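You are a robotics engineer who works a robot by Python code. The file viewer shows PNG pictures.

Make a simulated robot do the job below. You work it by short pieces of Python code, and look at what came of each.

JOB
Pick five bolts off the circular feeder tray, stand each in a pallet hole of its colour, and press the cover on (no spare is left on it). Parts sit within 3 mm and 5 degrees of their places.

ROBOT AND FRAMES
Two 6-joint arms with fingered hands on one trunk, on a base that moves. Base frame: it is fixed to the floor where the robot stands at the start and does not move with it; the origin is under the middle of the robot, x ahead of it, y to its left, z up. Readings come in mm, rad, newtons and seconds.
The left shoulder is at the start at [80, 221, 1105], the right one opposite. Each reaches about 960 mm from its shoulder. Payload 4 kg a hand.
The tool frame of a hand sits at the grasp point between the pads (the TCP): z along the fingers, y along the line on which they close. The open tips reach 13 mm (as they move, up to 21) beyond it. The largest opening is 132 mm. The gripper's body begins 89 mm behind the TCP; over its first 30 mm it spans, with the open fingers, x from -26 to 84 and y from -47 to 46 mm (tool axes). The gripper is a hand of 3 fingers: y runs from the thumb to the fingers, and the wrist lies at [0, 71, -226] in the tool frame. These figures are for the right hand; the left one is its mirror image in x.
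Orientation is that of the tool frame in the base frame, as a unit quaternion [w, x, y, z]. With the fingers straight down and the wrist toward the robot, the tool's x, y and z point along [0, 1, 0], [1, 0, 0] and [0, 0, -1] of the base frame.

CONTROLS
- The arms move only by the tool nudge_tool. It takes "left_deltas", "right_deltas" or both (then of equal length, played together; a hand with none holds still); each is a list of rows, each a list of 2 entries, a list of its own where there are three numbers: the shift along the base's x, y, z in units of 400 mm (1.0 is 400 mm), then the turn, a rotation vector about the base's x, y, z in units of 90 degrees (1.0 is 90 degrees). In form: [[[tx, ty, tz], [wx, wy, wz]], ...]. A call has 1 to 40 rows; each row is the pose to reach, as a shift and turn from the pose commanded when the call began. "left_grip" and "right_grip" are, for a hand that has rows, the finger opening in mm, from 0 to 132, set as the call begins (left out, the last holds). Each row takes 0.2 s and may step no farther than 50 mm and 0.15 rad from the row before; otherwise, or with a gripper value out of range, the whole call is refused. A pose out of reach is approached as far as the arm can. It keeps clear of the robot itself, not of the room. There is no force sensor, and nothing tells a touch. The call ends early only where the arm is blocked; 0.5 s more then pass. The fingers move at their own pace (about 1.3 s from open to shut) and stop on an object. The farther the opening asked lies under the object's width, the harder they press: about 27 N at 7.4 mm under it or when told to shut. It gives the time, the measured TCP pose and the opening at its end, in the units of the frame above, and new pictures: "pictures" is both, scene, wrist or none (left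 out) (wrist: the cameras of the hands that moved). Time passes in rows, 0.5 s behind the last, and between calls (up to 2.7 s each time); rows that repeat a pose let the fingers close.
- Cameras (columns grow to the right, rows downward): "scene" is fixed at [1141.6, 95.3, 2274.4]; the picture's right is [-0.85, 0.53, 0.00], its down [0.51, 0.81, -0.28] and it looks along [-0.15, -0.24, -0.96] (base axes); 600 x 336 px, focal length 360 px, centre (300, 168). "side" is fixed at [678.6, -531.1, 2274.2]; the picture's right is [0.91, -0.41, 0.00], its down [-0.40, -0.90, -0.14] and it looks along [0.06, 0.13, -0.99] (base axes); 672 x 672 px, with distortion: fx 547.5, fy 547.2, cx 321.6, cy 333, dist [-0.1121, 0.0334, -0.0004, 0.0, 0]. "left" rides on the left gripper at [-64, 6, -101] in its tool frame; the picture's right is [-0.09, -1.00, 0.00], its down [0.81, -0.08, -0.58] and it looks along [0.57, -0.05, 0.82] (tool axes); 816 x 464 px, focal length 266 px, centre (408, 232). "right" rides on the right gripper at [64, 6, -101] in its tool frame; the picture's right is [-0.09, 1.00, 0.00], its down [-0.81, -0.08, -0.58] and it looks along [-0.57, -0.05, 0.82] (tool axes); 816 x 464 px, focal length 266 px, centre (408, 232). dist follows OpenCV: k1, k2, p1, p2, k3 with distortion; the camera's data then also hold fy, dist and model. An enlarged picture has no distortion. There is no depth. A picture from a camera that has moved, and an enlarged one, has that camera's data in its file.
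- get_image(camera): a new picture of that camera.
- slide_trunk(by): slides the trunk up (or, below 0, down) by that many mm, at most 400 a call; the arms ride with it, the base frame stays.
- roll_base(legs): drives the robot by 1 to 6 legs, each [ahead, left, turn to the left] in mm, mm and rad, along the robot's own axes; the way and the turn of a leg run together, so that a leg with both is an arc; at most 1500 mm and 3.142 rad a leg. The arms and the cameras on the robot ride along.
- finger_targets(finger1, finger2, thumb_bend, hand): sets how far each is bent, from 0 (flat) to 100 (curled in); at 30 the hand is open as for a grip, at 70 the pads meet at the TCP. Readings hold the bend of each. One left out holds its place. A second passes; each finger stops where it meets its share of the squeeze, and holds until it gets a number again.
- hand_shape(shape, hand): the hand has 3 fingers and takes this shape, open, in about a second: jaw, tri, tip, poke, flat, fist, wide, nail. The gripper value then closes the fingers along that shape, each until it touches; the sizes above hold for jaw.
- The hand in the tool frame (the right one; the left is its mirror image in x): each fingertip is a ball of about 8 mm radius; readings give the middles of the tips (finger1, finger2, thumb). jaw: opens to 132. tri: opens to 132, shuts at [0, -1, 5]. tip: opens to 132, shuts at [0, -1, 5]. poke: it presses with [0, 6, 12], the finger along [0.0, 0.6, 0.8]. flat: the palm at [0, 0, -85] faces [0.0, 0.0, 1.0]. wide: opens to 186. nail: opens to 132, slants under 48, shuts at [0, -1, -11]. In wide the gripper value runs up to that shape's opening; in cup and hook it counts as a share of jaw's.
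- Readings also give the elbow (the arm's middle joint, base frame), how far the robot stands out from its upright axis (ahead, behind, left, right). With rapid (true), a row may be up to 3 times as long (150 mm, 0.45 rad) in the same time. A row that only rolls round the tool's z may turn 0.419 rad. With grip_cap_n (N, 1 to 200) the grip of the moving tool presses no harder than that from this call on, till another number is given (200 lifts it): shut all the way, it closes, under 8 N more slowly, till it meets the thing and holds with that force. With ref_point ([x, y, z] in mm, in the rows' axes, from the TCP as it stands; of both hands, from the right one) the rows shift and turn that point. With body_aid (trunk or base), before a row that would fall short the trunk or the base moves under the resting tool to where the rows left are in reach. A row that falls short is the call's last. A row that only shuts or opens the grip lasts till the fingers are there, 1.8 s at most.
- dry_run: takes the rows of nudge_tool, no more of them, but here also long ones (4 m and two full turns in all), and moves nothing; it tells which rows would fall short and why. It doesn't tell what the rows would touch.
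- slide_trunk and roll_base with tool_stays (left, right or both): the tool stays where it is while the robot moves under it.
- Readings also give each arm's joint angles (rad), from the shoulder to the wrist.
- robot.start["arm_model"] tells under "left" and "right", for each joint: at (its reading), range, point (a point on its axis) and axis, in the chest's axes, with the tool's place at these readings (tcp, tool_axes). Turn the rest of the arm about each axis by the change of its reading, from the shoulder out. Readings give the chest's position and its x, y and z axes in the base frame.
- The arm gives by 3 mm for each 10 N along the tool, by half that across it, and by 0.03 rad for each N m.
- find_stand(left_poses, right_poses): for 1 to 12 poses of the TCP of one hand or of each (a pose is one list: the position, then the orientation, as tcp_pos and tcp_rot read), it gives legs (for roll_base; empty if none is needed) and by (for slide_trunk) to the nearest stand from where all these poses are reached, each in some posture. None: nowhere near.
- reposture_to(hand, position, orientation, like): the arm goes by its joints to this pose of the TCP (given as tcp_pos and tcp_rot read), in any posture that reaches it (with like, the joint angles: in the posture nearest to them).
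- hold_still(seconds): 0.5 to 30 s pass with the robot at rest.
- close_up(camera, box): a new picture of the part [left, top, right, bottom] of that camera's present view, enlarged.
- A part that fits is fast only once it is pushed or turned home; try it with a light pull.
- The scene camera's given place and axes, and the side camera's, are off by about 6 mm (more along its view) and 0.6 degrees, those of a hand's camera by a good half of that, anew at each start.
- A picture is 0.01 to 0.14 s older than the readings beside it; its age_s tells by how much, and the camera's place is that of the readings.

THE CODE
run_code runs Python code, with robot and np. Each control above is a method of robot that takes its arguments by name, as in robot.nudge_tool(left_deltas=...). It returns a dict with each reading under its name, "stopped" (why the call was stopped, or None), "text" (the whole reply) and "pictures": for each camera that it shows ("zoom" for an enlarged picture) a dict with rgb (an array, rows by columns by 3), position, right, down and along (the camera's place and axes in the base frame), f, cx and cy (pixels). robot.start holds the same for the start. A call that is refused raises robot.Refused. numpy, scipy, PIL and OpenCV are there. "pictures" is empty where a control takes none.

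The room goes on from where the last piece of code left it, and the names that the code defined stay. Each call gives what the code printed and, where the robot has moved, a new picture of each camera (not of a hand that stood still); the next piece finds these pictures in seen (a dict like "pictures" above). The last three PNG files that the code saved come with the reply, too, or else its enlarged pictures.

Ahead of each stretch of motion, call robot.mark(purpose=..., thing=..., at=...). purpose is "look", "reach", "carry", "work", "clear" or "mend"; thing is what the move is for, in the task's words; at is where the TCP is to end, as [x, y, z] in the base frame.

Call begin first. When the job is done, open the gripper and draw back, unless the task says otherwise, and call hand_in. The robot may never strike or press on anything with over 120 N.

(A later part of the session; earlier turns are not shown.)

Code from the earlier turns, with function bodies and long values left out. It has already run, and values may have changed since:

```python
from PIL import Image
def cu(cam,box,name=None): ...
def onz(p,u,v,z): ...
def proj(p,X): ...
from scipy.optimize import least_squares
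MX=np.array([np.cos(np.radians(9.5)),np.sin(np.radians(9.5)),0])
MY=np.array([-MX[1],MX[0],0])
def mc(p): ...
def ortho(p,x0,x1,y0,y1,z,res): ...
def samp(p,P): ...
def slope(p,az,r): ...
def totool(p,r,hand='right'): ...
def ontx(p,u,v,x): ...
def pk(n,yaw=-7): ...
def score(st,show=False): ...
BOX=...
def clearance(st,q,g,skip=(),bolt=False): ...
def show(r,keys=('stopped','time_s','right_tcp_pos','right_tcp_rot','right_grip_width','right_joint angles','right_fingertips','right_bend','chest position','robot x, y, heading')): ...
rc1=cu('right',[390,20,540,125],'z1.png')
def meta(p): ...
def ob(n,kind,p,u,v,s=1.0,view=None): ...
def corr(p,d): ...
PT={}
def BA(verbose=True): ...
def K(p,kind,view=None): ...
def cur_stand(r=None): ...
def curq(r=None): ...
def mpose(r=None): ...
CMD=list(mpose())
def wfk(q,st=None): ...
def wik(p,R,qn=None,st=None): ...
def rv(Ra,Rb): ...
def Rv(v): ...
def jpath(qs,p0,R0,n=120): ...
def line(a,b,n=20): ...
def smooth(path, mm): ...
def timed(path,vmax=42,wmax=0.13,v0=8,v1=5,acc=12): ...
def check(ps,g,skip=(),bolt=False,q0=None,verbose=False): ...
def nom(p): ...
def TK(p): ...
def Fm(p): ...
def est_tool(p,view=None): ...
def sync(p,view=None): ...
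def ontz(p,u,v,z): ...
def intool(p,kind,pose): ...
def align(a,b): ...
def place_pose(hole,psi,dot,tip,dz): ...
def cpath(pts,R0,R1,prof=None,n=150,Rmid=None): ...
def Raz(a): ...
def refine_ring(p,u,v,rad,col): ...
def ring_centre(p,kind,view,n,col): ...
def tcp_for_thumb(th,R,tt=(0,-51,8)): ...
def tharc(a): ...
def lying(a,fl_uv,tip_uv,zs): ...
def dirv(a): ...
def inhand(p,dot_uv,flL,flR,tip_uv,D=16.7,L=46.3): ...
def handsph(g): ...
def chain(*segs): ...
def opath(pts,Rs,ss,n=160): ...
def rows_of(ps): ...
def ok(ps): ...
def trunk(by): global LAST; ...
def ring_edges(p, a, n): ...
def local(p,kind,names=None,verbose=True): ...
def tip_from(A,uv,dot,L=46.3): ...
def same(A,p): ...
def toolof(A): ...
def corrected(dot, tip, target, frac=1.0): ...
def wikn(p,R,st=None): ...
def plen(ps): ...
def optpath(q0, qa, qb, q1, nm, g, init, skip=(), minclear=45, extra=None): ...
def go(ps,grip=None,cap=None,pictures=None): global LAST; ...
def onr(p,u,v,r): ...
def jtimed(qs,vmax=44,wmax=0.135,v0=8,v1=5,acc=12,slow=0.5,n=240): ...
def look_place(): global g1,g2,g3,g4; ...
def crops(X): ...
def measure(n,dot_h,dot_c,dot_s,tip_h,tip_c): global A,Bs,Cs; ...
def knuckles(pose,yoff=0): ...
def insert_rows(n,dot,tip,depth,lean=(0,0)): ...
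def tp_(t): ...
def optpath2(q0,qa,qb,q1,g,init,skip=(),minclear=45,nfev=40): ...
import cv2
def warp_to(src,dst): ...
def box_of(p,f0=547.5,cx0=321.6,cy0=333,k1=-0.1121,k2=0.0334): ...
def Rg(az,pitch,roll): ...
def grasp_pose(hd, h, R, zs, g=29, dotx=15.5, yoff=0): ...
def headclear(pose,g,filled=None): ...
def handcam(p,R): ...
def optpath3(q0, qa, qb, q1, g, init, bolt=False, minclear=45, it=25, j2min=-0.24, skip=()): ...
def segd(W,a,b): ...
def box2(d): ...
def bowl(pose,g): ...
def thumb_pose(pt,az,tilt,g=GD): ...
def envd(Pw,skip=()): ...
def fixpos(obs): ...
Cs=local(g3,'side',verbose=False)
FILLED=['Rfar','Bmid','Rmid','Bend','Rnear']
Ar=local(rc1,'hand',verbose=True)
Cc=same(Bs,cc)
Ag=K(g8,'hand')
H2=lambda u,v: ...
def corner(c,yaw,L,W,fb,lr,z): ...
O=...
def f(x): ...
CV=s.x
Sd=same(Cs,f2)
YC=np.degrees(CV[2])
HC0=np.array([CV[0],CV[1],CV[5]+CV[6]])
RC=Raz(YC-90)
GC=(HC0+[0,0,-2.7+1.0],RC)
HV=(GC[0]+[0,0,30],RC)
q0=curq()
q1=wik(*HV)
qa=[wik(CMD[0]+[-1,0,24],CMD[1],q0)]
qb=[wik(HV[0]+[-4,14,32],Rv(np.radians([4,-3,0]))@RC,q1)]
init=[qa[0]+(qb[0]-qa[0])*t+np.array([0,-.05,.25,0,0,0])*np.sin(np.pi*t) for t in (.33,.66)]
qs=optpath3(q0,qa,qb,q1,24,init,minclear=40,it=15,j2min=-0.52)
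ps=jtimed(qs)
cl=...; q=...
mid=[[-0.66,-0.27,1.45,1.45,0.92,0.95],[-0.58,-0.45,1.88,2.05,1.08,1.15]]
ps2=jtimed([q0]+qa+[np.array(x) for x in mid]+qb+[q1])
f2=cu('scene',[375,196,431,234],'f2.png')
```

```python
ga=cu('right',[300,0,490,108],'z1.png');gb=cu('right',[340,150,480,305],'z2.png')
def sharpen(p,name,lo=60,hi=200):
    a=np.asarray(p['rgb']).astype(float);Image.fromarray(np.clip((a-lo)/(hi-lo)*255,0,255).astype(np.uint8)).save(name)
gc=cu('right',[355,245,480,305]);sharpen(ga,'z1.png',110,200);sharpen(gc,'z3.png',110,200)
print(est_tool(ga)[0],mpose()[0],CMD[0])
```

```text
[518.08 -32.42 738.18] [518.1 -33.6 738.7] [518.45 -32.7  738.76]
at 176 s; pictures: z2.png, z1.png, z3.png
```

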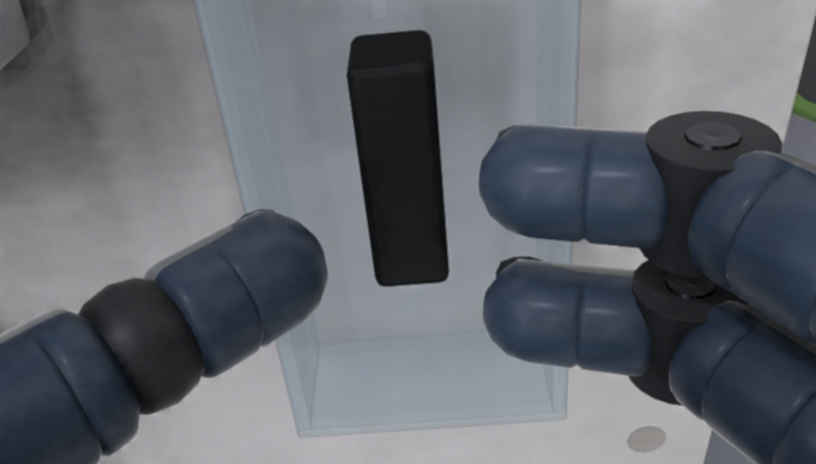

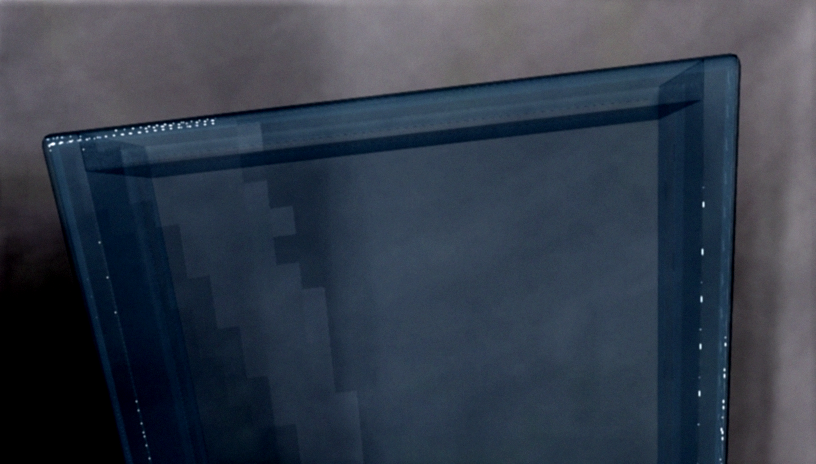

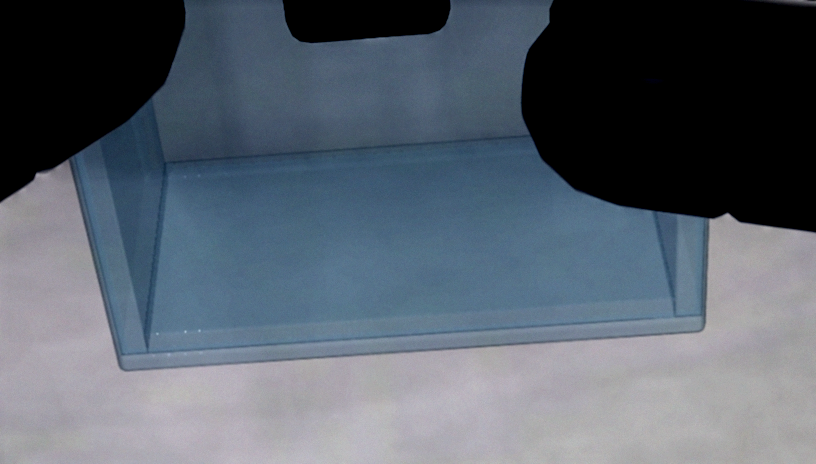

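```python
O2=[o for o in O if not(o[0]=='r' and o[1]=='B')]+[('a','T',1,-1,(41,134)),('a','T',-1,-1,(741,53)),('a','i',1,-1,(84,170)),('a','i',-1,-1,(702,100)),('a','I',1,-1,(122,145)),('a','I',-1,-1,(658,88)),
 ('k','T',1,1,(120,372)),('k','T',-1,1,(706,331)),('k','I',1,1,(165,162)),
 ('b','h',1,-1,(350,37)),('b','h',-1,-1,(431,29)),('b','H',1,1,(376,287)),('b','H',-1,1,(450,281)),('b','H',1,-1,(346,73)),('b','H',-1,-1,(434,66))]
Ka,Kk,Kb=K(ga,'hand'),K(gc,'hand'),K(gb,'hand')
def cpt(x,k,fb,lr):
    cx,cy,yaw,L,W,z0,Hh,l,w,hh,t,tp=x[:12]
    dims={'T':(L,W,z0+Hh),'B':(L,W,z0),'i':(L-2*t,W-2*t,z0+Hh-tp),'I':(L-2*t,W-2*t,z0),'h':(l,w,z0+Hh),'H':(l,w,z0+Hh+hh)}[k]
    return corner([cx,cy],yaw,dims[0],dims[1],fb,lr,dims[2])
def f(x):
    cams={'r':Ar,'c':Cc,'g':corr(Ag,x[12:18]),'a':corr(Ka,x[18:24]),'k':corr(Kk,x[18:24]),'b':corr(Kb,x[18:24])};out=[]
    for cam,k,fb,lr,uv in O2:
        X=cpt(x,k,fb,lr);a=cams[cam];out+=list((proj(a,X)-uv)*((X-a['position'])@a['along'])/a['f']*(3 if cam in 'akb' else 1))
    return np.r_[out,x[12:18]/3,x[18:24]/np.array([1,1,1,1,1,1.])*.7]
s=least_squares(f,np.r_[CV[:10],3,3,np.zeros(12)],loss='soft_l1',f_scale=.5);CV2=s.x;print(s.x.round(2),np.degrees(s.x[2]));print([(o[0]+o[1],float(e)) for o,e in zip(O2,np.abs(s.fun[:-12]).reshape(-1,2).max(1).round(1))])
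pt,Rt=toolof(corr(Ka,s.x[18:24]));print('tool',pt,'cover top centre in tool',Rt.T@(np.r_[CV2[:2],CV2[5]+CV2[6]]-pt),np.degrees(rv(Rt,CMD[1])))
```

```text
[518.36 -32.62   0.23 154.39  64.48 678.74  31.79  42.05  13.66  15.81   2.39   4.98  -1.    -0.43   0.69   0.16  -0.7   -0.35  -0.46  -1.     0.72
  -0.25   0.05   0.37] 13.024341287088294
[('rT', 0.5), ('rT', 1.2), ('rT', 1.3), ('cT', 0.4), ('cT', 0.4), ('cT', 0.9), ('cB', 0.1), ('gT', 0.9), ('gT', 2.0), ('gT', 0.6), ('gB', 0.2), ('gB', 1.0), ('rH', 0.5), ('rH', 0.2), ('rH', 0.6), ('rH', 0.5), ('cH', 0.9), ('cH', 1.0), ('ch', 1.2), ('ch', 1.4), ('gh', 1.0), ('gh', 0.8), ('gH', 0.3), ('gH', 0.7), ('gH', 0.4), ('gH', 0.7), ('aT', 0.7), ('aT', 0.4), ('ai', 1.1), ('ai', 2.0), ('aI', 9.7), ('aI', 8.2), ('kT', 0.7), ('kT', 0.2), ('kI', 0.5), ('bh', 0.2), ('bh', 0.5), ('bH', 0.0), ('bH', 0.2), ('bH', 0.3), ('bH', 0.6)]
tool [518.57 -32.74 737.03] cover top centre in tool [-0.25  0.17 26.5 ] [-0.19 -0.01 -0.12]
at 176 s; pictures: none, as the robot has not moved
```

```python
O2=[o for o in O2 if not(o[0]=='a' and o[1]=='I')]+[('a','I',1,-1,(152,178)),('a','I',-1,-1,(658,117))]
s=least_squares(f,CV2,loss='soft_l1',f_scale=.5);CV2=s.x;print(s.x.round(2),np.degrees(s.x[2]));print([(o[0]+o[1],float(e)) for o,e in zip(O2,np.abs(s.fun[:-12]).reshape(-1,2).max(1).round(1)) if o[0] in 'akb'])
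pt,Rt=toolof(corr(Ka,s.x[18:24]));print('tool',pt,'cover top centre in tool',Rt.T@(np.r_[CV2[:2],CV2[5]+CV2[6]]-pt))
def draw(p,cam,segs,lo=110,hi=200):
    a=np.clip((np.asarray(p['rgb']).astype(float)-lo)/(hi-lo)*255,0,255).astype(np.uint8).copy()
    for X,Y,col in segs:
        for t in np.linspace(0,1,60):
            u,v=proj(cam,X+(Y-X)*t)
            if abs(u)<5000 and abs(v)<5000:cv2.circle(a,(int(round(u*8)),int(round(v*8))),8,col,-1,cv2.LINE_AA,3)
    return a
CS=[(-1,-1),(-1,1),(1,1),(1,-1)]
segs=[(cpt(CV2,k,*CS[i]),cpt(CV2,k,*CS[i-1]),col) for k,col in (('T',(255,0,0)),('B',(255,255,0)),('I',(0,255,0)),('i',(255,0,255))) for i in range(4)]
Image.fromarray(np.vstack([draw(ga,corr(Ka,CV2[18:24]),segs),draw(gc,corr(Kk,CV2[18:24]),segs)])).save('z1.png')
```

```text
[518.36 -32.64   0.23 154.44  64.53 679.08  31.39  42.07  13.67  15.83   2.85   2.41  -0.87  -0.47   0.65   0.48  -0.96  -0.08  -0.46  -0.98   0.66
   0.16   0.11   0.25] 12.962722353004793
[('aT', 0.5), ('aT', 0.1), ('ai', 0.3), ('ai', 0.4), ('kT', 0.4), ('kT', 0.5), ('kI', 0.3), ('bh', 0.3), ('bh', 0.4), ('bH', 0.1), ('bH', 0.3), ('bH', 0.2), ('bH', 0.5), ('aI', 0.3), ('aI', 0.4)]
tool [518.58 -32.8  737.07] cover top centre in tool [-0.31  0.16 26.59]
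at 176 s; pictures: z1.png
```

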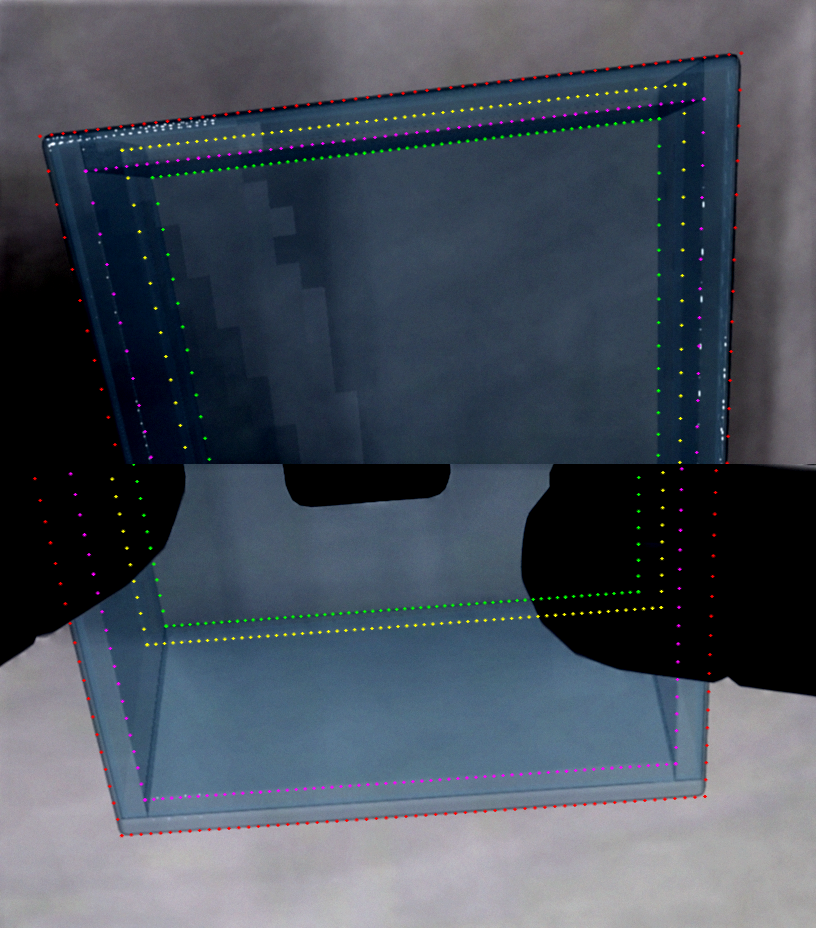

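```python
CMD[0]=pt.copy()
GC=(np.r_[CV2[:2],CV2[5]+CV2[6]-2.7+0.8],CMD[1].copy())
ps=[(CMD[0]+(GC[0]-CMD[0])*[min(1,2*s),min(1,2*s),s],GC[1]) for s in (.25,.58,.85,1)]
check(ps,23)
if ok(ps):
    robot.mark(purpose='reach',thing='cover',at=list(map(float,GC[0].round())))
    r=go(ps)
    if not r['short']:
        r=go([GC]*2,grip=0,cap=15)
    gb=cu('right',[330,140,490,320],'z2.png');print(r['right_fingertips'])
```

```text
rows 4 joint margin (np.float64(0.354), 0) max joint step 0.03 end q [-0.24 -0.46  1.8   2.48  0.97  1.18] {'table': (33, 'row', 3, 'sph', 36), 'ctrl': (10, 'row', 0, 'sph', 38), 'grey': (52, 'row', 0, 'sph', 38), 'cover': (-3, 'row', 3, 'sph', 36), 'knob': (17, 'row', 3, 'sph', 38), 'handle': (1, 'row', 1, 'sph', 36), 'green': (43, 'row', 0, 'sph', 38), 'wire': (31, 'row', 0, 'sph', 38)}
every row is in reach
t 177.5 stopped None tcp [518.4 -32.9 712.2] err [ 0.  -0.3  3.6] rot err [-0.16 -0.02 -0.11] grip 23.0 q [-0.24 -0.47  1.81  2.49  0.98  1.17] chest z 1402.2
t 178.9 stopped None tcp [517.8 -32.3 711.1] err [-0.6  0.3  2.5] rot err [-0.16 -0.02 -0.11] grip 11.0 q [-0.24 -0.47  1.81  2.49  0.98  1.17] chest z 1402.2
[[12.8, 12.9, -11.4], [-12.2, 13.1, -12.5], [0.4, -12.1, -13.2]]
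at 179 s; pictures: scene, right, side, z2.png
```

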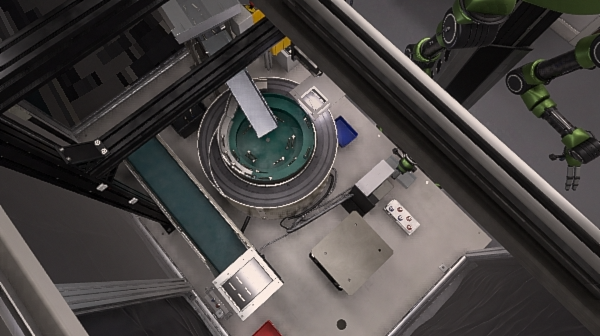

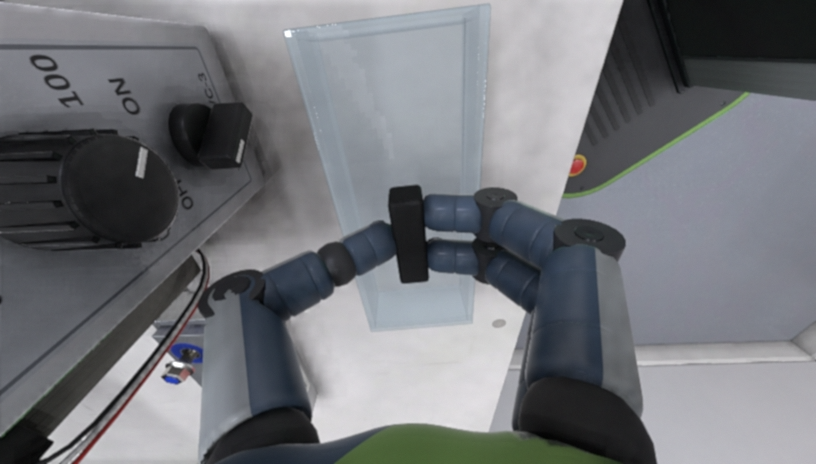

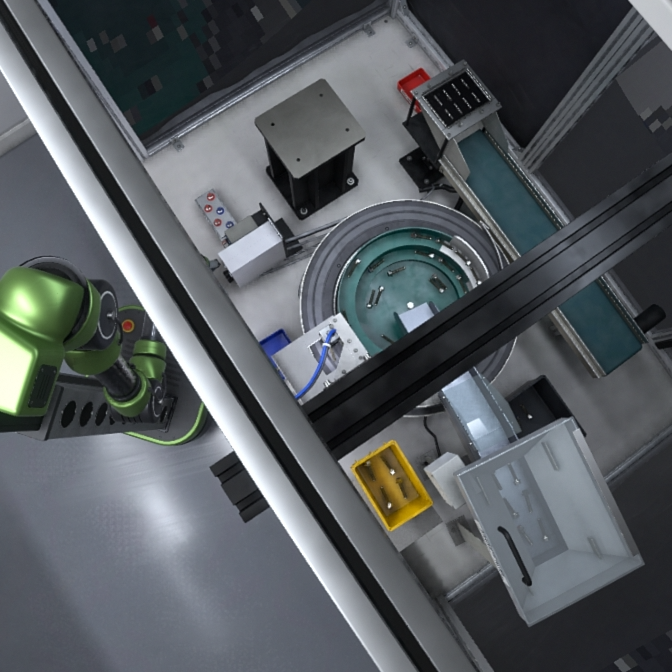

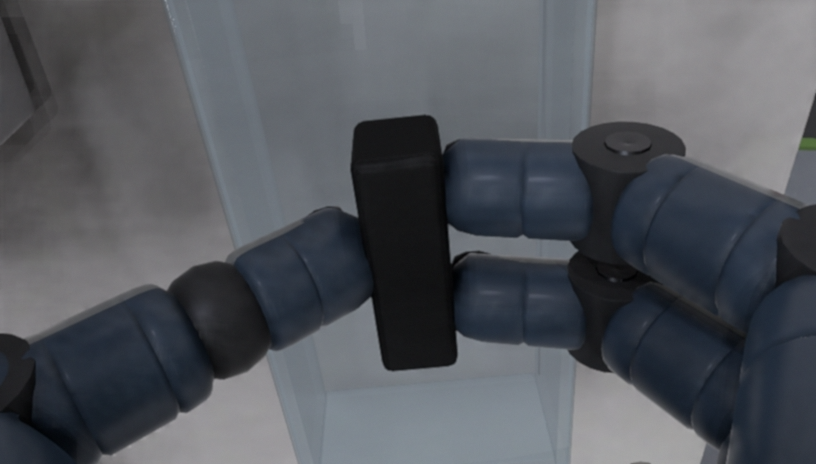

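```python
p1=cu('scene',[382,196,424,240],'z1.png');p2=cu('side',[190,186,240,244],'z2.png')
Sc=local(p1,'scene');Sd=local(p2,'side')
YP=np.arctan2(*(PT['Rfar']-PT['Bend'])[:2][::-1])-np.pi/2;axp=np.array([np.cos(YP),np.sin(YP),0]);ayp=np.array([-np.sin(YP),np.cos(YP),0])
PC=(PT['Rfar']+PT['Bend']+PT['Bmid'])/3;PC=(PC+(PT['Rmid']+PT['Rnear'])/2)/2;print(np.degrees(YP),PC)
def rect(p,cam,z,sc=6,W=45,L=90):
    xs=np.arange(-W*sc,W*sc)/sc;ys=np.arange(-L*sc,L*sc)/sc;X=np.r_[PC[:2],z]+xs[None,:,None]*axp+ys[:,None,None]*ayp
    d=X-cam['position'];zz=d@cam['along'];u=cam['cx']+cam['f']*(d@cam['right'])/zz;v=cam['cy']+cam['f']*(d@cam['down'])/zz
    return cv2.remap(np.asarray(p['rgb']).astype(np.uint8),u.astype(np.float32),v.astype(np.float32),cv2.INTER_CUBIC)
ims=[rect(p1,Sc,PC[2]),rect(p2,Sd,PC[2]),rect(rc1,Ar,PC[2])]
for im in ims:
    for x in (-28,28):im[::12,270+x*6]=[255,0,0]
    for y in (-74,74):im[540+y*6,::12]=[255,0,0]
Image.fromarray(np.hstack(ims)).save('z3.png')
```

```text
scene {'Rfar': 54, 'Rmid': 49, 'Bmid': 45, 'Rnear': 55, 'Bend': 45} [ 0.    0.    0.   -0.11  0.09  0.  ] rms 0.35886099187147275
scene {'Rfar': 55, 'Rmid': 51, 'Bmid': 46, 'Rnear': 53, 'Bend': 46} [ 0.    0.    0.   -0.01 -0.   -0.02] rms 0.39850134210340943
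side {'Rfar': 57, 'Rmid': 56, 'Bmid': 55, 'Rnear': 56, 'Bend': 41} [-0.   -0.    0.    0.06 -0.05 -0.05] rms 0.41899395537251105
side {'Rfar': 56, 'Rmid': 56, 'Bmid': 56, 'Rnear': 56, 'Bend': 40} [-0.   -0.    0.    0.01  0.01 -0.05] rms 0.38992888116467256
10.227432837122944 [631.23 139.41 713.24]
at 179 s; pictures: z1.png, z2.png, z3.png
```

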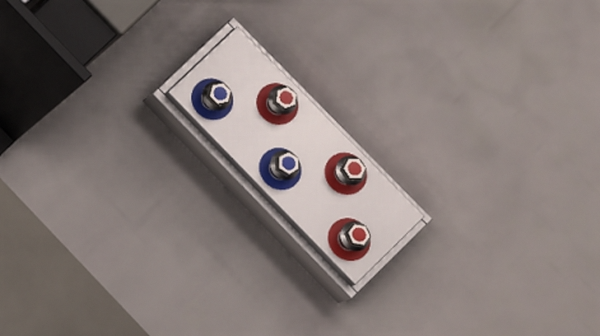

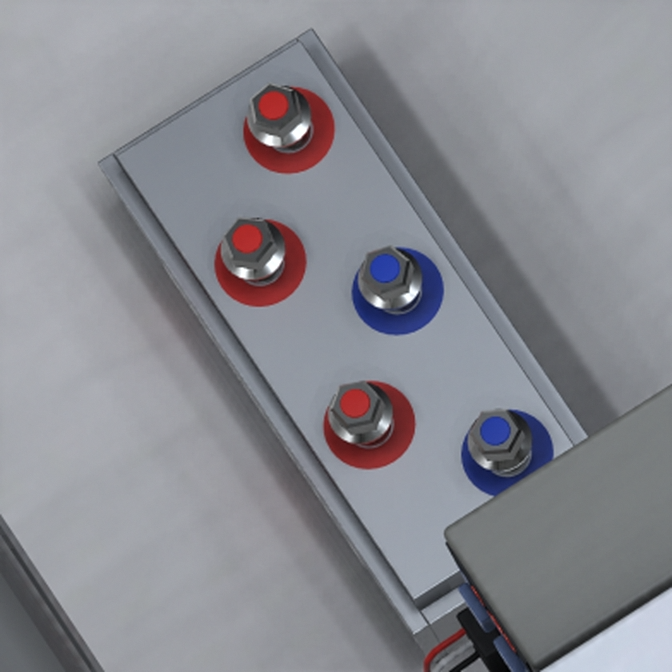

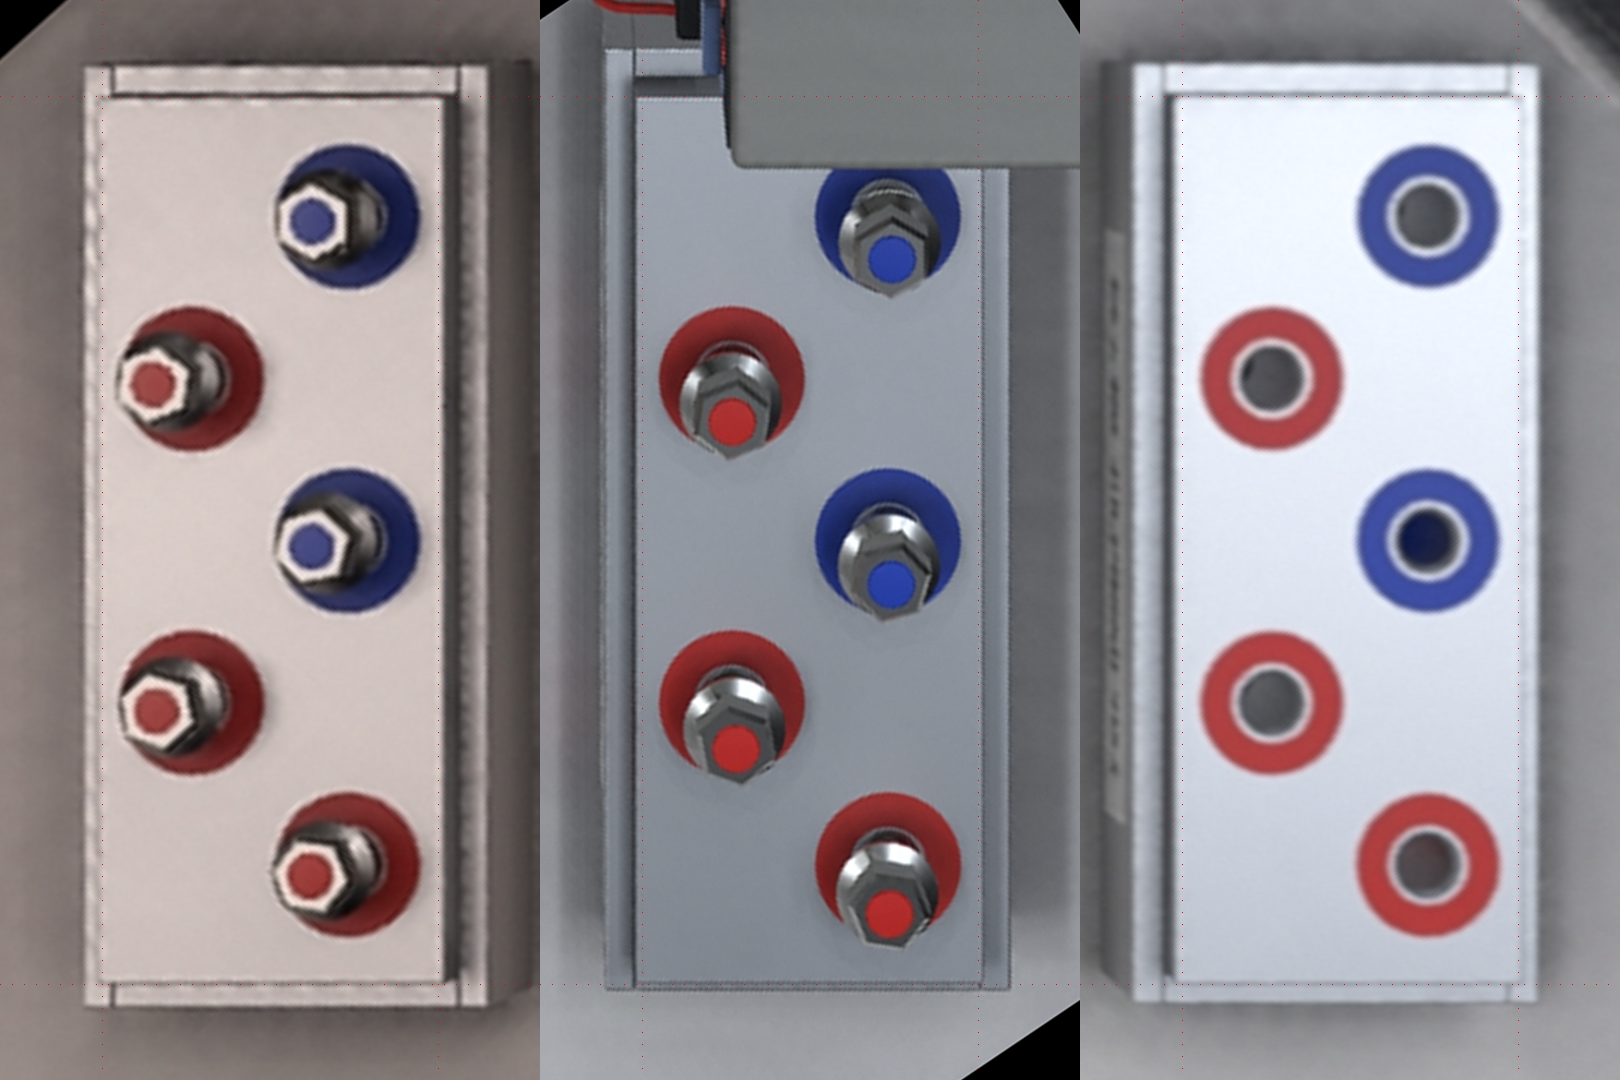

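```python
pe=(est_tool(gb)[0]+mpose()[0])/2;print(pe)
RP=Raz(np.degrees(YP)-90)
# the command is about 1.5 mm under the hand's true height (the nails bear on the cover)
p0=CMD[0].copy();TP=(np.r_[PC[:2],PC[2]+5.5+29.5],RP)
m2b=lambda x,y,z:MX*x+MY*y+np.array([0,0,z])
s0=mc(p0);e0=mc(TP[0])
pts=[p0,p0+[0,0,14],m2b(s0[0]-1,s0[1]+14,745),m2b(s0[0]+6,s0[1]+70,775),m2b(548,8,790),m2b(612,32,790),m2b(e0[0]-1,e0[1],776),TP[0]+[0,0,12],TP[0]]
path=smooth(cpath(pts,CMD[1],RP,prof=([0,.12,.8,1],[0,0,1,1])),20)
ps=timed(path,vmax=36,v0=3,v1=3,acc=7);ps[-1]=TP
CE=np.array([[x,y,z] for x in np.linspace(-77.5,77.5,9) for y in (-32.5,0,32.5) for z in (-3,29.5) if abs(x)>77 or abs(y)>1])
def coverclear(X):
    W=X[0]+CE@X[1].T;d=envd(W,('cover','handle','table','heads'));best=min((round(float(v.min())),n) for n,v in d.items())
    hh=min(float(box2(np.c_[np.linalg.norm(W[:,:2]-PT[n][:2],axis=1)-8.5,W[:,2]-731.5]).min()) for n in FILLED);return best,round(hh)
check(ps,11,skip=('cover','handle'))
for X in ps:print(X[0].round(),coverclear(X))
good=ok(ps)
```

```text
[518.73 -32.13 711.37]
rows 13 joint margin (np.float64(0.291), 9) max joint step 0.09 end q [-0.18  0.05  1.46  2.55  1.11  1.04] {'table': (40, 'row', 0, 'sph', 36), 'ctrl': (13, 'row', 0, 'sph', 38), 'grey': (31, 'row', 12, 'sph', 47), 'knob': (17, 'row', 0, 'sph', 38), 'green': (46, 'row', 0, 'sph', 38), 'wire': (35, 'row', 1, 'sph', 38), 'heads': (20, 'row', 12, 'sph', 36), 'pallet': (38, 'row', 12, 'sph', 36)}
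[518. -33. 715.] ((21, 'knob'), 100)
[518. -30. 728.] ((21, 'knob'), 100)
[515. -19. 744.] ((21, 'knob'), 96)
[512.   2. 760.] ((21, 'knob'), 92)
[512.  33. 773.] ((22, 'knob'), 85)
[520.  66. 783.] ((39, 'ctrl'), 72)
[538.  96. 790.] ((30, 'wire'), 54)
[565. 119. 792.] ((32, 'wire'), 35)
[596. 132. 790.] ((38, 'grey'), 29)
[621. 138. 784.] ((39, 'grey'), 23)
[631. 139. 768.] ((25, 'pallet'), 13)
[631. 139. 755.] ((12, 'pallet'), 11)
[631. 139. 748.] ((6, 'pallet'), 11)
every row is in reach
at 179 s; pictures: scene, side
```

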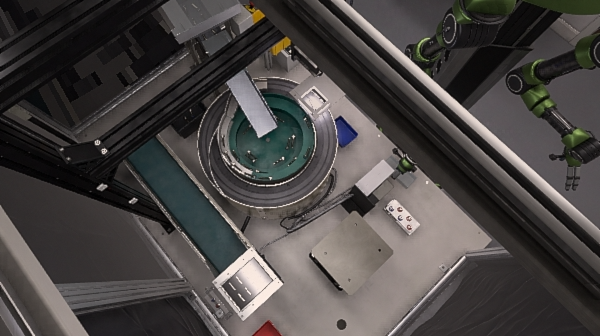

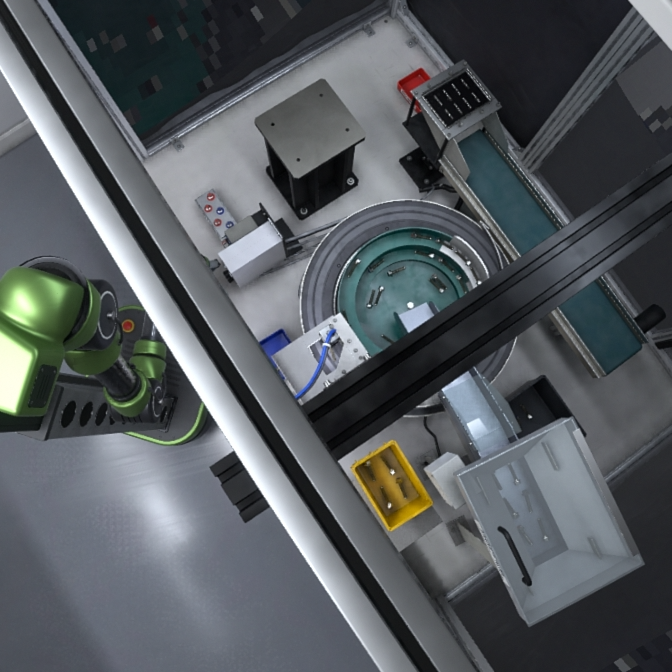

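```python
ps[-1]=(TP[0]+[0,0,0.5],RP)
robot.mark(purpose='carry',thing='cover',at=list(map(float,(TP[0]-[0,0,14]).round())))
r=go(ps)
def look_cover():
    global ga,gb,gc,gw,p1,p2
    gw=cu('right',[250,0,560,350],'z1.png');ga=cu('right',[275,0,505,130],'z2.png');gc=cu('right',[355,260,490,340]);p1=cu('scene',[382,194,428,240]);p2=cu('side',[186,182,242,244])
    a=np.asarray(Image.fromarray(np.asarray(p1['rgb']).astype(np.uint8)).resize((1200,672),Image.BICUBIC))[:,200:1000]
    Image.fromarray(np.hstack([a,np.asarray(p2['rgb']).astype(np.uint8)])).save('z3.png')
look_cover();print(r['right_fingertips'])
```

```text
t 182.0 stopped None tcp [630.3 140.3 750.8] err [-0.9  0.9  2.1] rot err [-0.25  0.06  0.07] grip 10.7 q [-0.18  0.05  1.47  2.56  1.12  1.03] chest z 1401.8
[[12.8, 12.9, -11.4], [-12.2, 13.1, -12.5], [0.4, -12.1, -13.2]]
at 182 s; pictures: scene, right, side, z1.png, z2.png, z3.png
```

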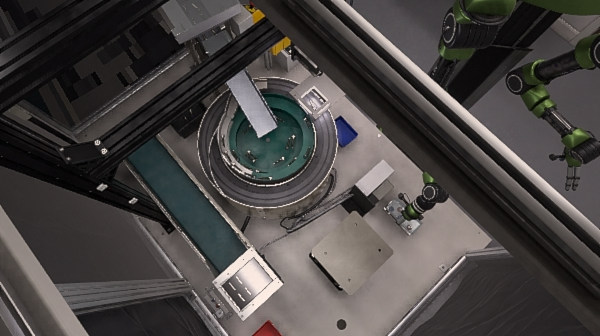

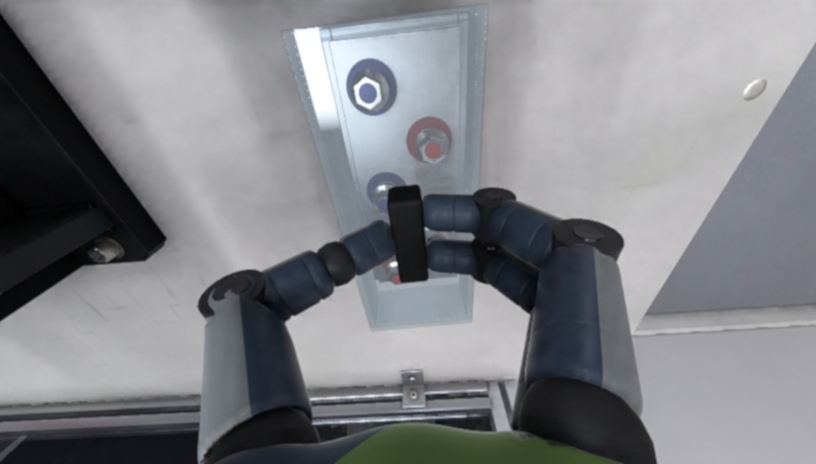

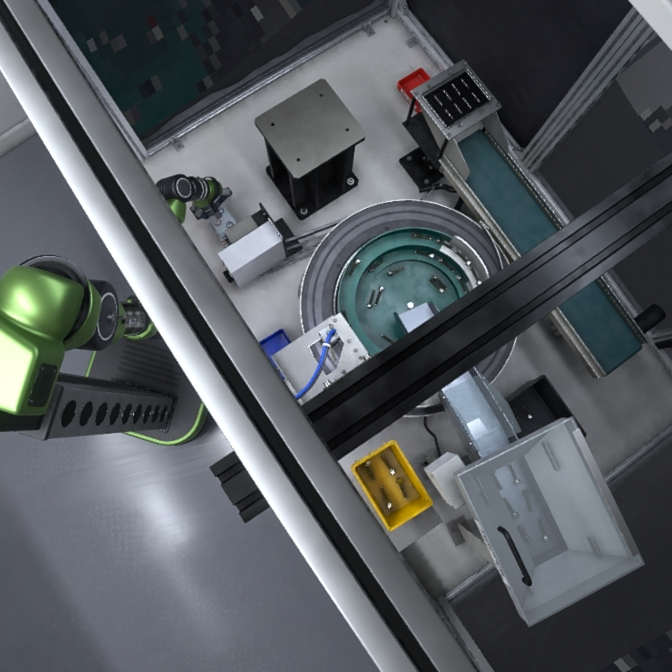

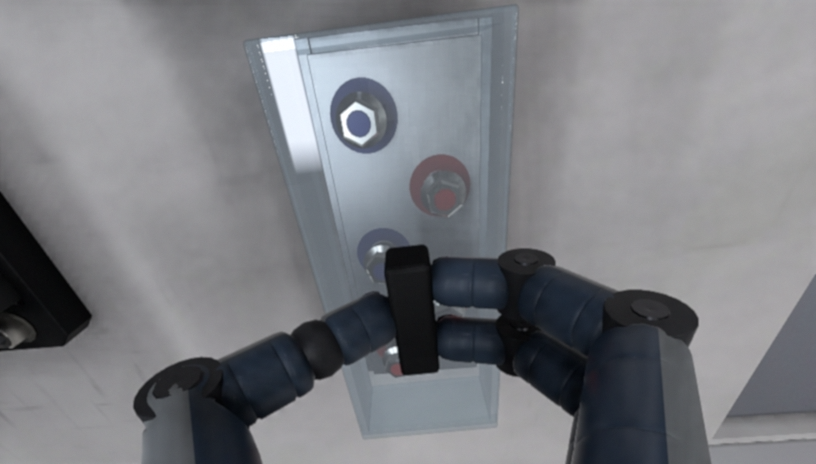

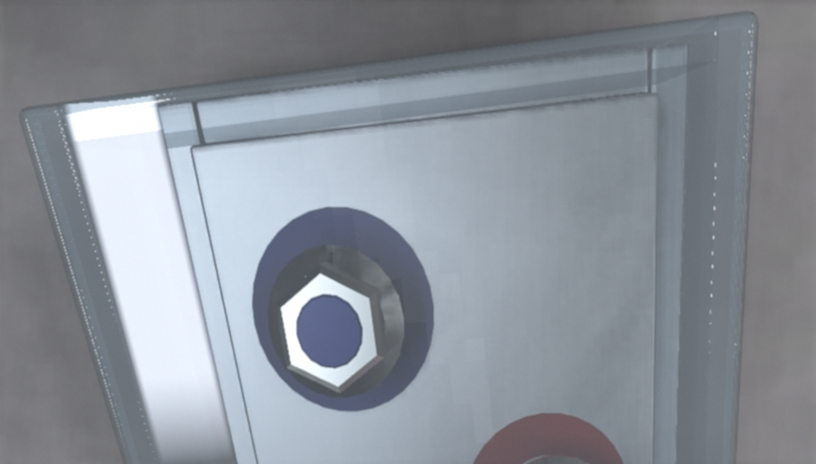

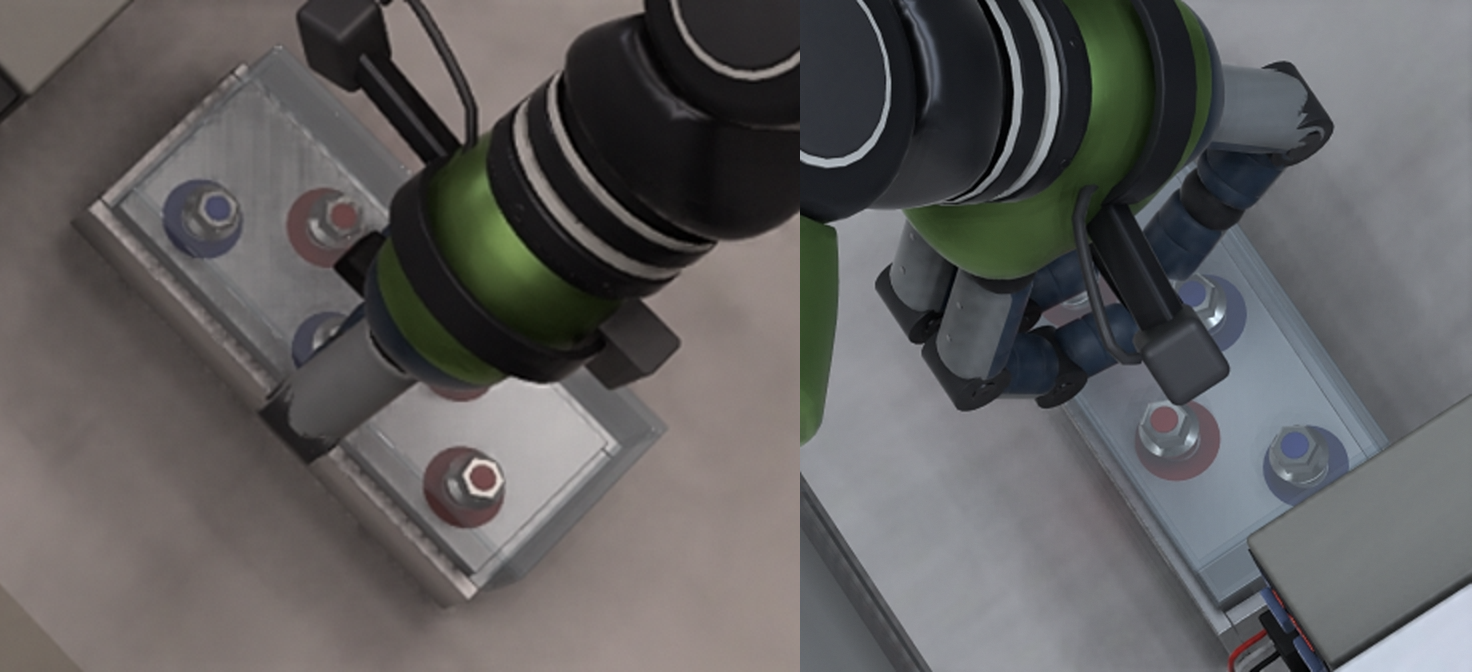

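```python
def corners4():
    global qa_,qb_,qc_
    qa_=cu('right',[274,14,362,64]);qb_=cu('right',[412,0,500,50]);qc_=cu('right',[355,262,485,336])
    def enh(p):
        a=np.asarray(p['rgb']).astype(np.uint8);lab=cv2.cvtColor(a,cv2.COLOR_RGB2LAB);lab[:,:,0]=cv2.createCLAHE(4,(3,2)).apply(cv2.GaussianBlur(lab[:,:,0],(0,0),.8));return cv2.cvtColor(lab,cv2.COLOR_LAB2RGB)
    for p,n in((qa_,'z1.png'),(qb_,'z2.png'),(qc_,'z3.png')):Image.fromarray(enh(p)).save(n)
corners4()
```

```text
at 182 s; pictures: z1.png, z2.png, z3.png
```

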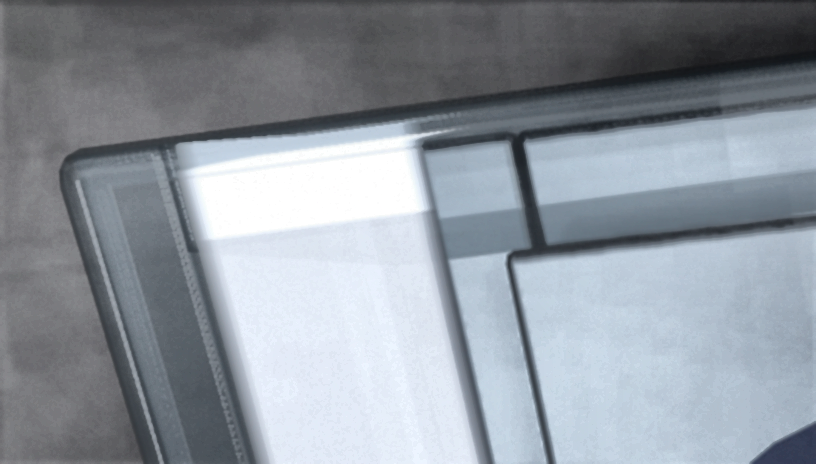

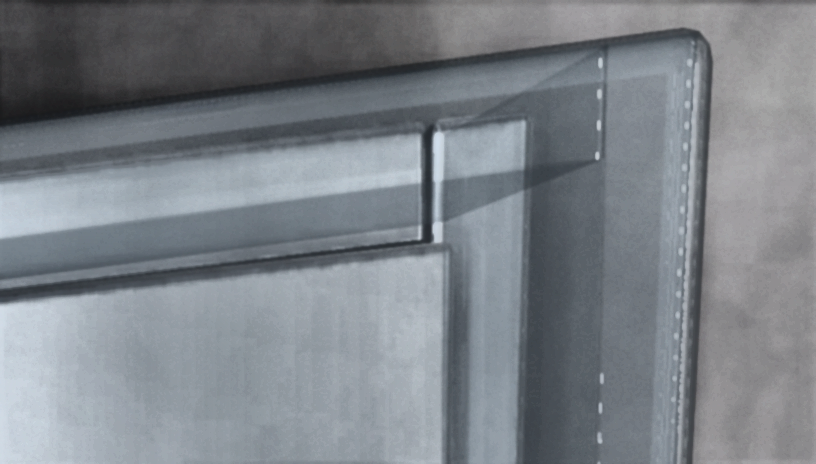

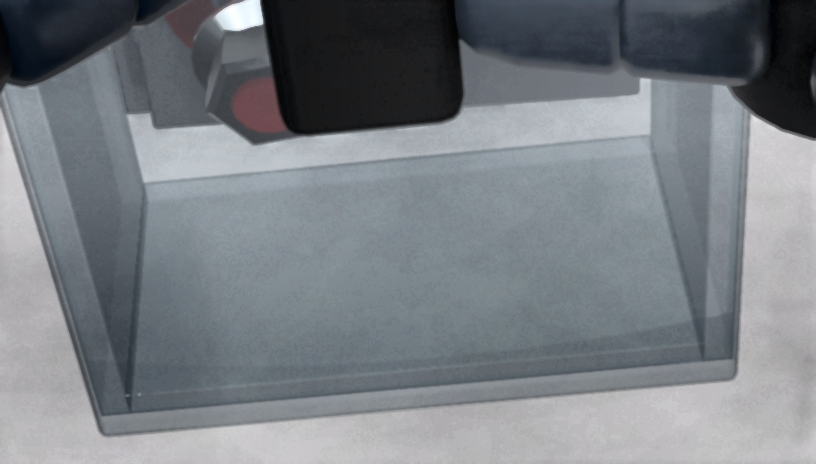

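```python
RPal=np.c_[axp,ayp,[0,0,1.]]
def fit_cover(HO,PO,SO,x0=None,rings=('Bend','Rnear')):
    cams={n:K(globals()[n],'hand') for n in ('qa_','qb_','qc_','gw','ga')};Scn=same(Sc,p1)
    E={}
    def camfit(x):return {n:corr(c,x) for n,c in cams.items()}
    def pres(x):
        C_=camfit(x);out=[]
        for n,fb,lr,uv in PO:
            a=C_[n];out+=list((onz(a,*uv,PC[2])-(PC+axp*fb*29+ayp*lr*74))[:2]/0.15)
        for n,e in E.items():out+=[(np.linalg.norm(onz(C_['gw'],*uv,PC[2])[:2]-PT[n][:2])-12)/0.8 for uv in e]
        return np.r_[out,x/np.array([2,2,2,3,3,3.])]
    x=least_squares(pres,np.zeros(6),loss='soft_l1').x
    for n in rings:
        e=ring_edges(gw,camfit(x)['gw'],n)
        if len(e)>8:E[n]=e
    s=least_squares(pres,x,loss='soft_l1');x=s.x;C_=camfit(x);print('camera',x.round(2),'corner res',(s.fun[:2*len(PO)]*.15).round(2),{n:len(e) for n,e in E.items()})
    def cp(y,k,fb,lr):
        L,W,H,t=y[6:10];d={'T':(W/2,L/2,H),'B':(W/2,L/2,0),'i':(W/2-t,L/2-t,H-2.5),'I':(W/2-t,L/2-t,0)}[k]
        return PC+RPal@(y[:3]+Rv(np.radians(y[3:6]))@[fb*d[0],lr*d[1],d[2]])
    def cres(y):
        out=[]
        for n,k,fb,lr,uv in HO:
            a=C_[n];X=cp(y,k,fb,lr);out+=list((proj(a,X)-uv)*((X-a['position'])@a['along'])/a['f']/0.15)
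        for k,fb,lr,uv in SO:
            X=cp(y,k,fb,lr);out+=list((proj(Scn,X)-uv)*((X-Scn['position'])@Scn['along'])/Scn['f']/0.4)
        return np.r_[out,(y[6:10]-[154.6,64.6,31.6,2.9])/[.4,.3,.5,.15]]
    s=least_squares(cres,np.r_[0,0,6,0,0,0,154.6,64.6,31.6,2.9] if x0 is None else x0,loss='soft_l1');y=s.x
    print('cover: back, left, gap',y[:3].round(2),'rot deg',y[3:6].round(2),'dims',y[6:].round(2));print('res',np.abs(s.fun[:2*len(HO)]*.15).reshape(-1,2).max(1).round(2),np.abs(s.fun[2*len(HO):-4]*.4).reshape(-1,2).max(1).round(2))
    print('bottom inner corners',[(RPal.T@(cp(y,'I',*c)-PC)).round(2).tolist() for c in CS])
    pt,Rt=toolof(C_['gw']);print('tool',pt,CMD[0],np.degrees(rv(Rt,CMD[1])).round(2));return y,pt,C_,cp
S2=lambda u,v:((u+200)/2-.25,v/2-.25)
HO=[('qa_','T',1,-1,(53,153.5)),('qa_','i',1,-1,(196,245)),('qa_','I',1,-1,(446,260)),('qb_','T',-1,-1,(713,25)),('qb_','i',-1,-1,(602,159)),('qb_','I',-1,-1,(440,223)),
    ('qc_','T',1,1,(103,437)),('qc_','T',-1,1,(736,379)),('qc_','I',1,1,(145,184)),('qc_','I',-1,1,(651,136)),('qc_','i',1,1,(127,398)),('qc_','i',-1,1,(704,343))]
PO=[('qa_',1,-1,(508,255)),('qb_',-1,-1,(449,243)),('qc_',1,1,(155,129)),('qc_',-1,1,(640,94))]
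SO=[('T',-1,-1,S2(278,44)),('T',-1,1,S2(669,428)),('T',1,1,S2(517,583))]
y,pt,C_,cp=fit_cover(HO,PO,SO)
```

```text
camera [-0.62 -0.43 -1.39  4.97 -1.1   1.11] corner res [-0.14 -0.03  0.21 -0.02 -0.07  0.03  0.04  0.02] {}
cover: back, left, gap [1.24 0.53 7.2 ] rot deg [-0.38 -1.25  0.74] dims [155.01  64.65  31.53   2.86]
res [0.24 0.07 1.89 0.06 0.1  0.06 0.05 0.07 0.01 0.1  0.18 0.07] [0.81 0.29 1.3 ]
bottom inner corners [[-27.27, -74.49, 7.06], [-29.17, 74.79, 6.05], [29.74, 75.55, 7.33], [31.65, -73.73, 8.34]]
tool [632.32 139.43 750.89] [631.23 139.41 748.74] [-0.63  0.15 -0.1 ]
at 182 s; pictures: none, as the robot has not moved
```

```python
HO[2]=('qa_','I',1,-1,(405,265))
y,pt,C_,cp=fit_cover(HO,PO,SO)
def cover_target(y,pt,gap):
    Rc_=RPal@Rv(np.radians(y[3:6]))@RPal.T;c=PC+RPal@y[:3];Q=Rc_.T
    return PC+[0,0,gap]+Q@(pt-c),Q@CMD[1]
CMD[0]=pt.copy();T2=cover_target(y,pt,2.0);print(T2[0]-CMD[0],np.degrees(rv(T2[1],CMD[1])))
ps=[(CMD[0]+(T2[0]-CMD[0])*[.8,.8,.45],Rv(rv(T2[1],CMD[1])*.8)@CMD[1]),T2]
r=go(ps)
look_cover();corners4()
```

```text
camera [-0.62 -0.43 -1.39  4.97 -1.1   1.11] corner res [-0.14 -0.03  0.21 -0.02 -0.07  0.03  0.04  0.02] {}
cover: back, left, gap [1.25 0.54 7.22] rot deg [-0.38 -1.26  0.75] dims [154.99  64.68  31.51   2.86]
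res [0.2  0.11 0.1  0.07 0.08 0.04 0.06 0.07 0.01 0.09 0.17 0.05] [0.8  0.31 1.3 ]
bottom inner corners [[-27.24, -74.47, 7.08], [-29.18, 74.78, 6.07], [29.75, 75.55, 7.36], [31.69, -73.7, 8.37]]
tool [632.32 139.43 750.89] [631.23 139.41 748.74] [-0.63  0.15 -0.1 ]
[-0.45 -0.84 -5.23] [ 0.15  1.31 -0.75]
t 182.7 stopped None tcp [629.4 140.2 745.9] err [-2.5  1.6  0.2] rot err [-0.19  0.08  0.02] grip 10.7 q [-0.17  0.06  1.46  2.58  1.12  1.04] chest z 1401.8
at 183 s; pictures: scene, right, side, z1.png, z2.png, z3.png
```

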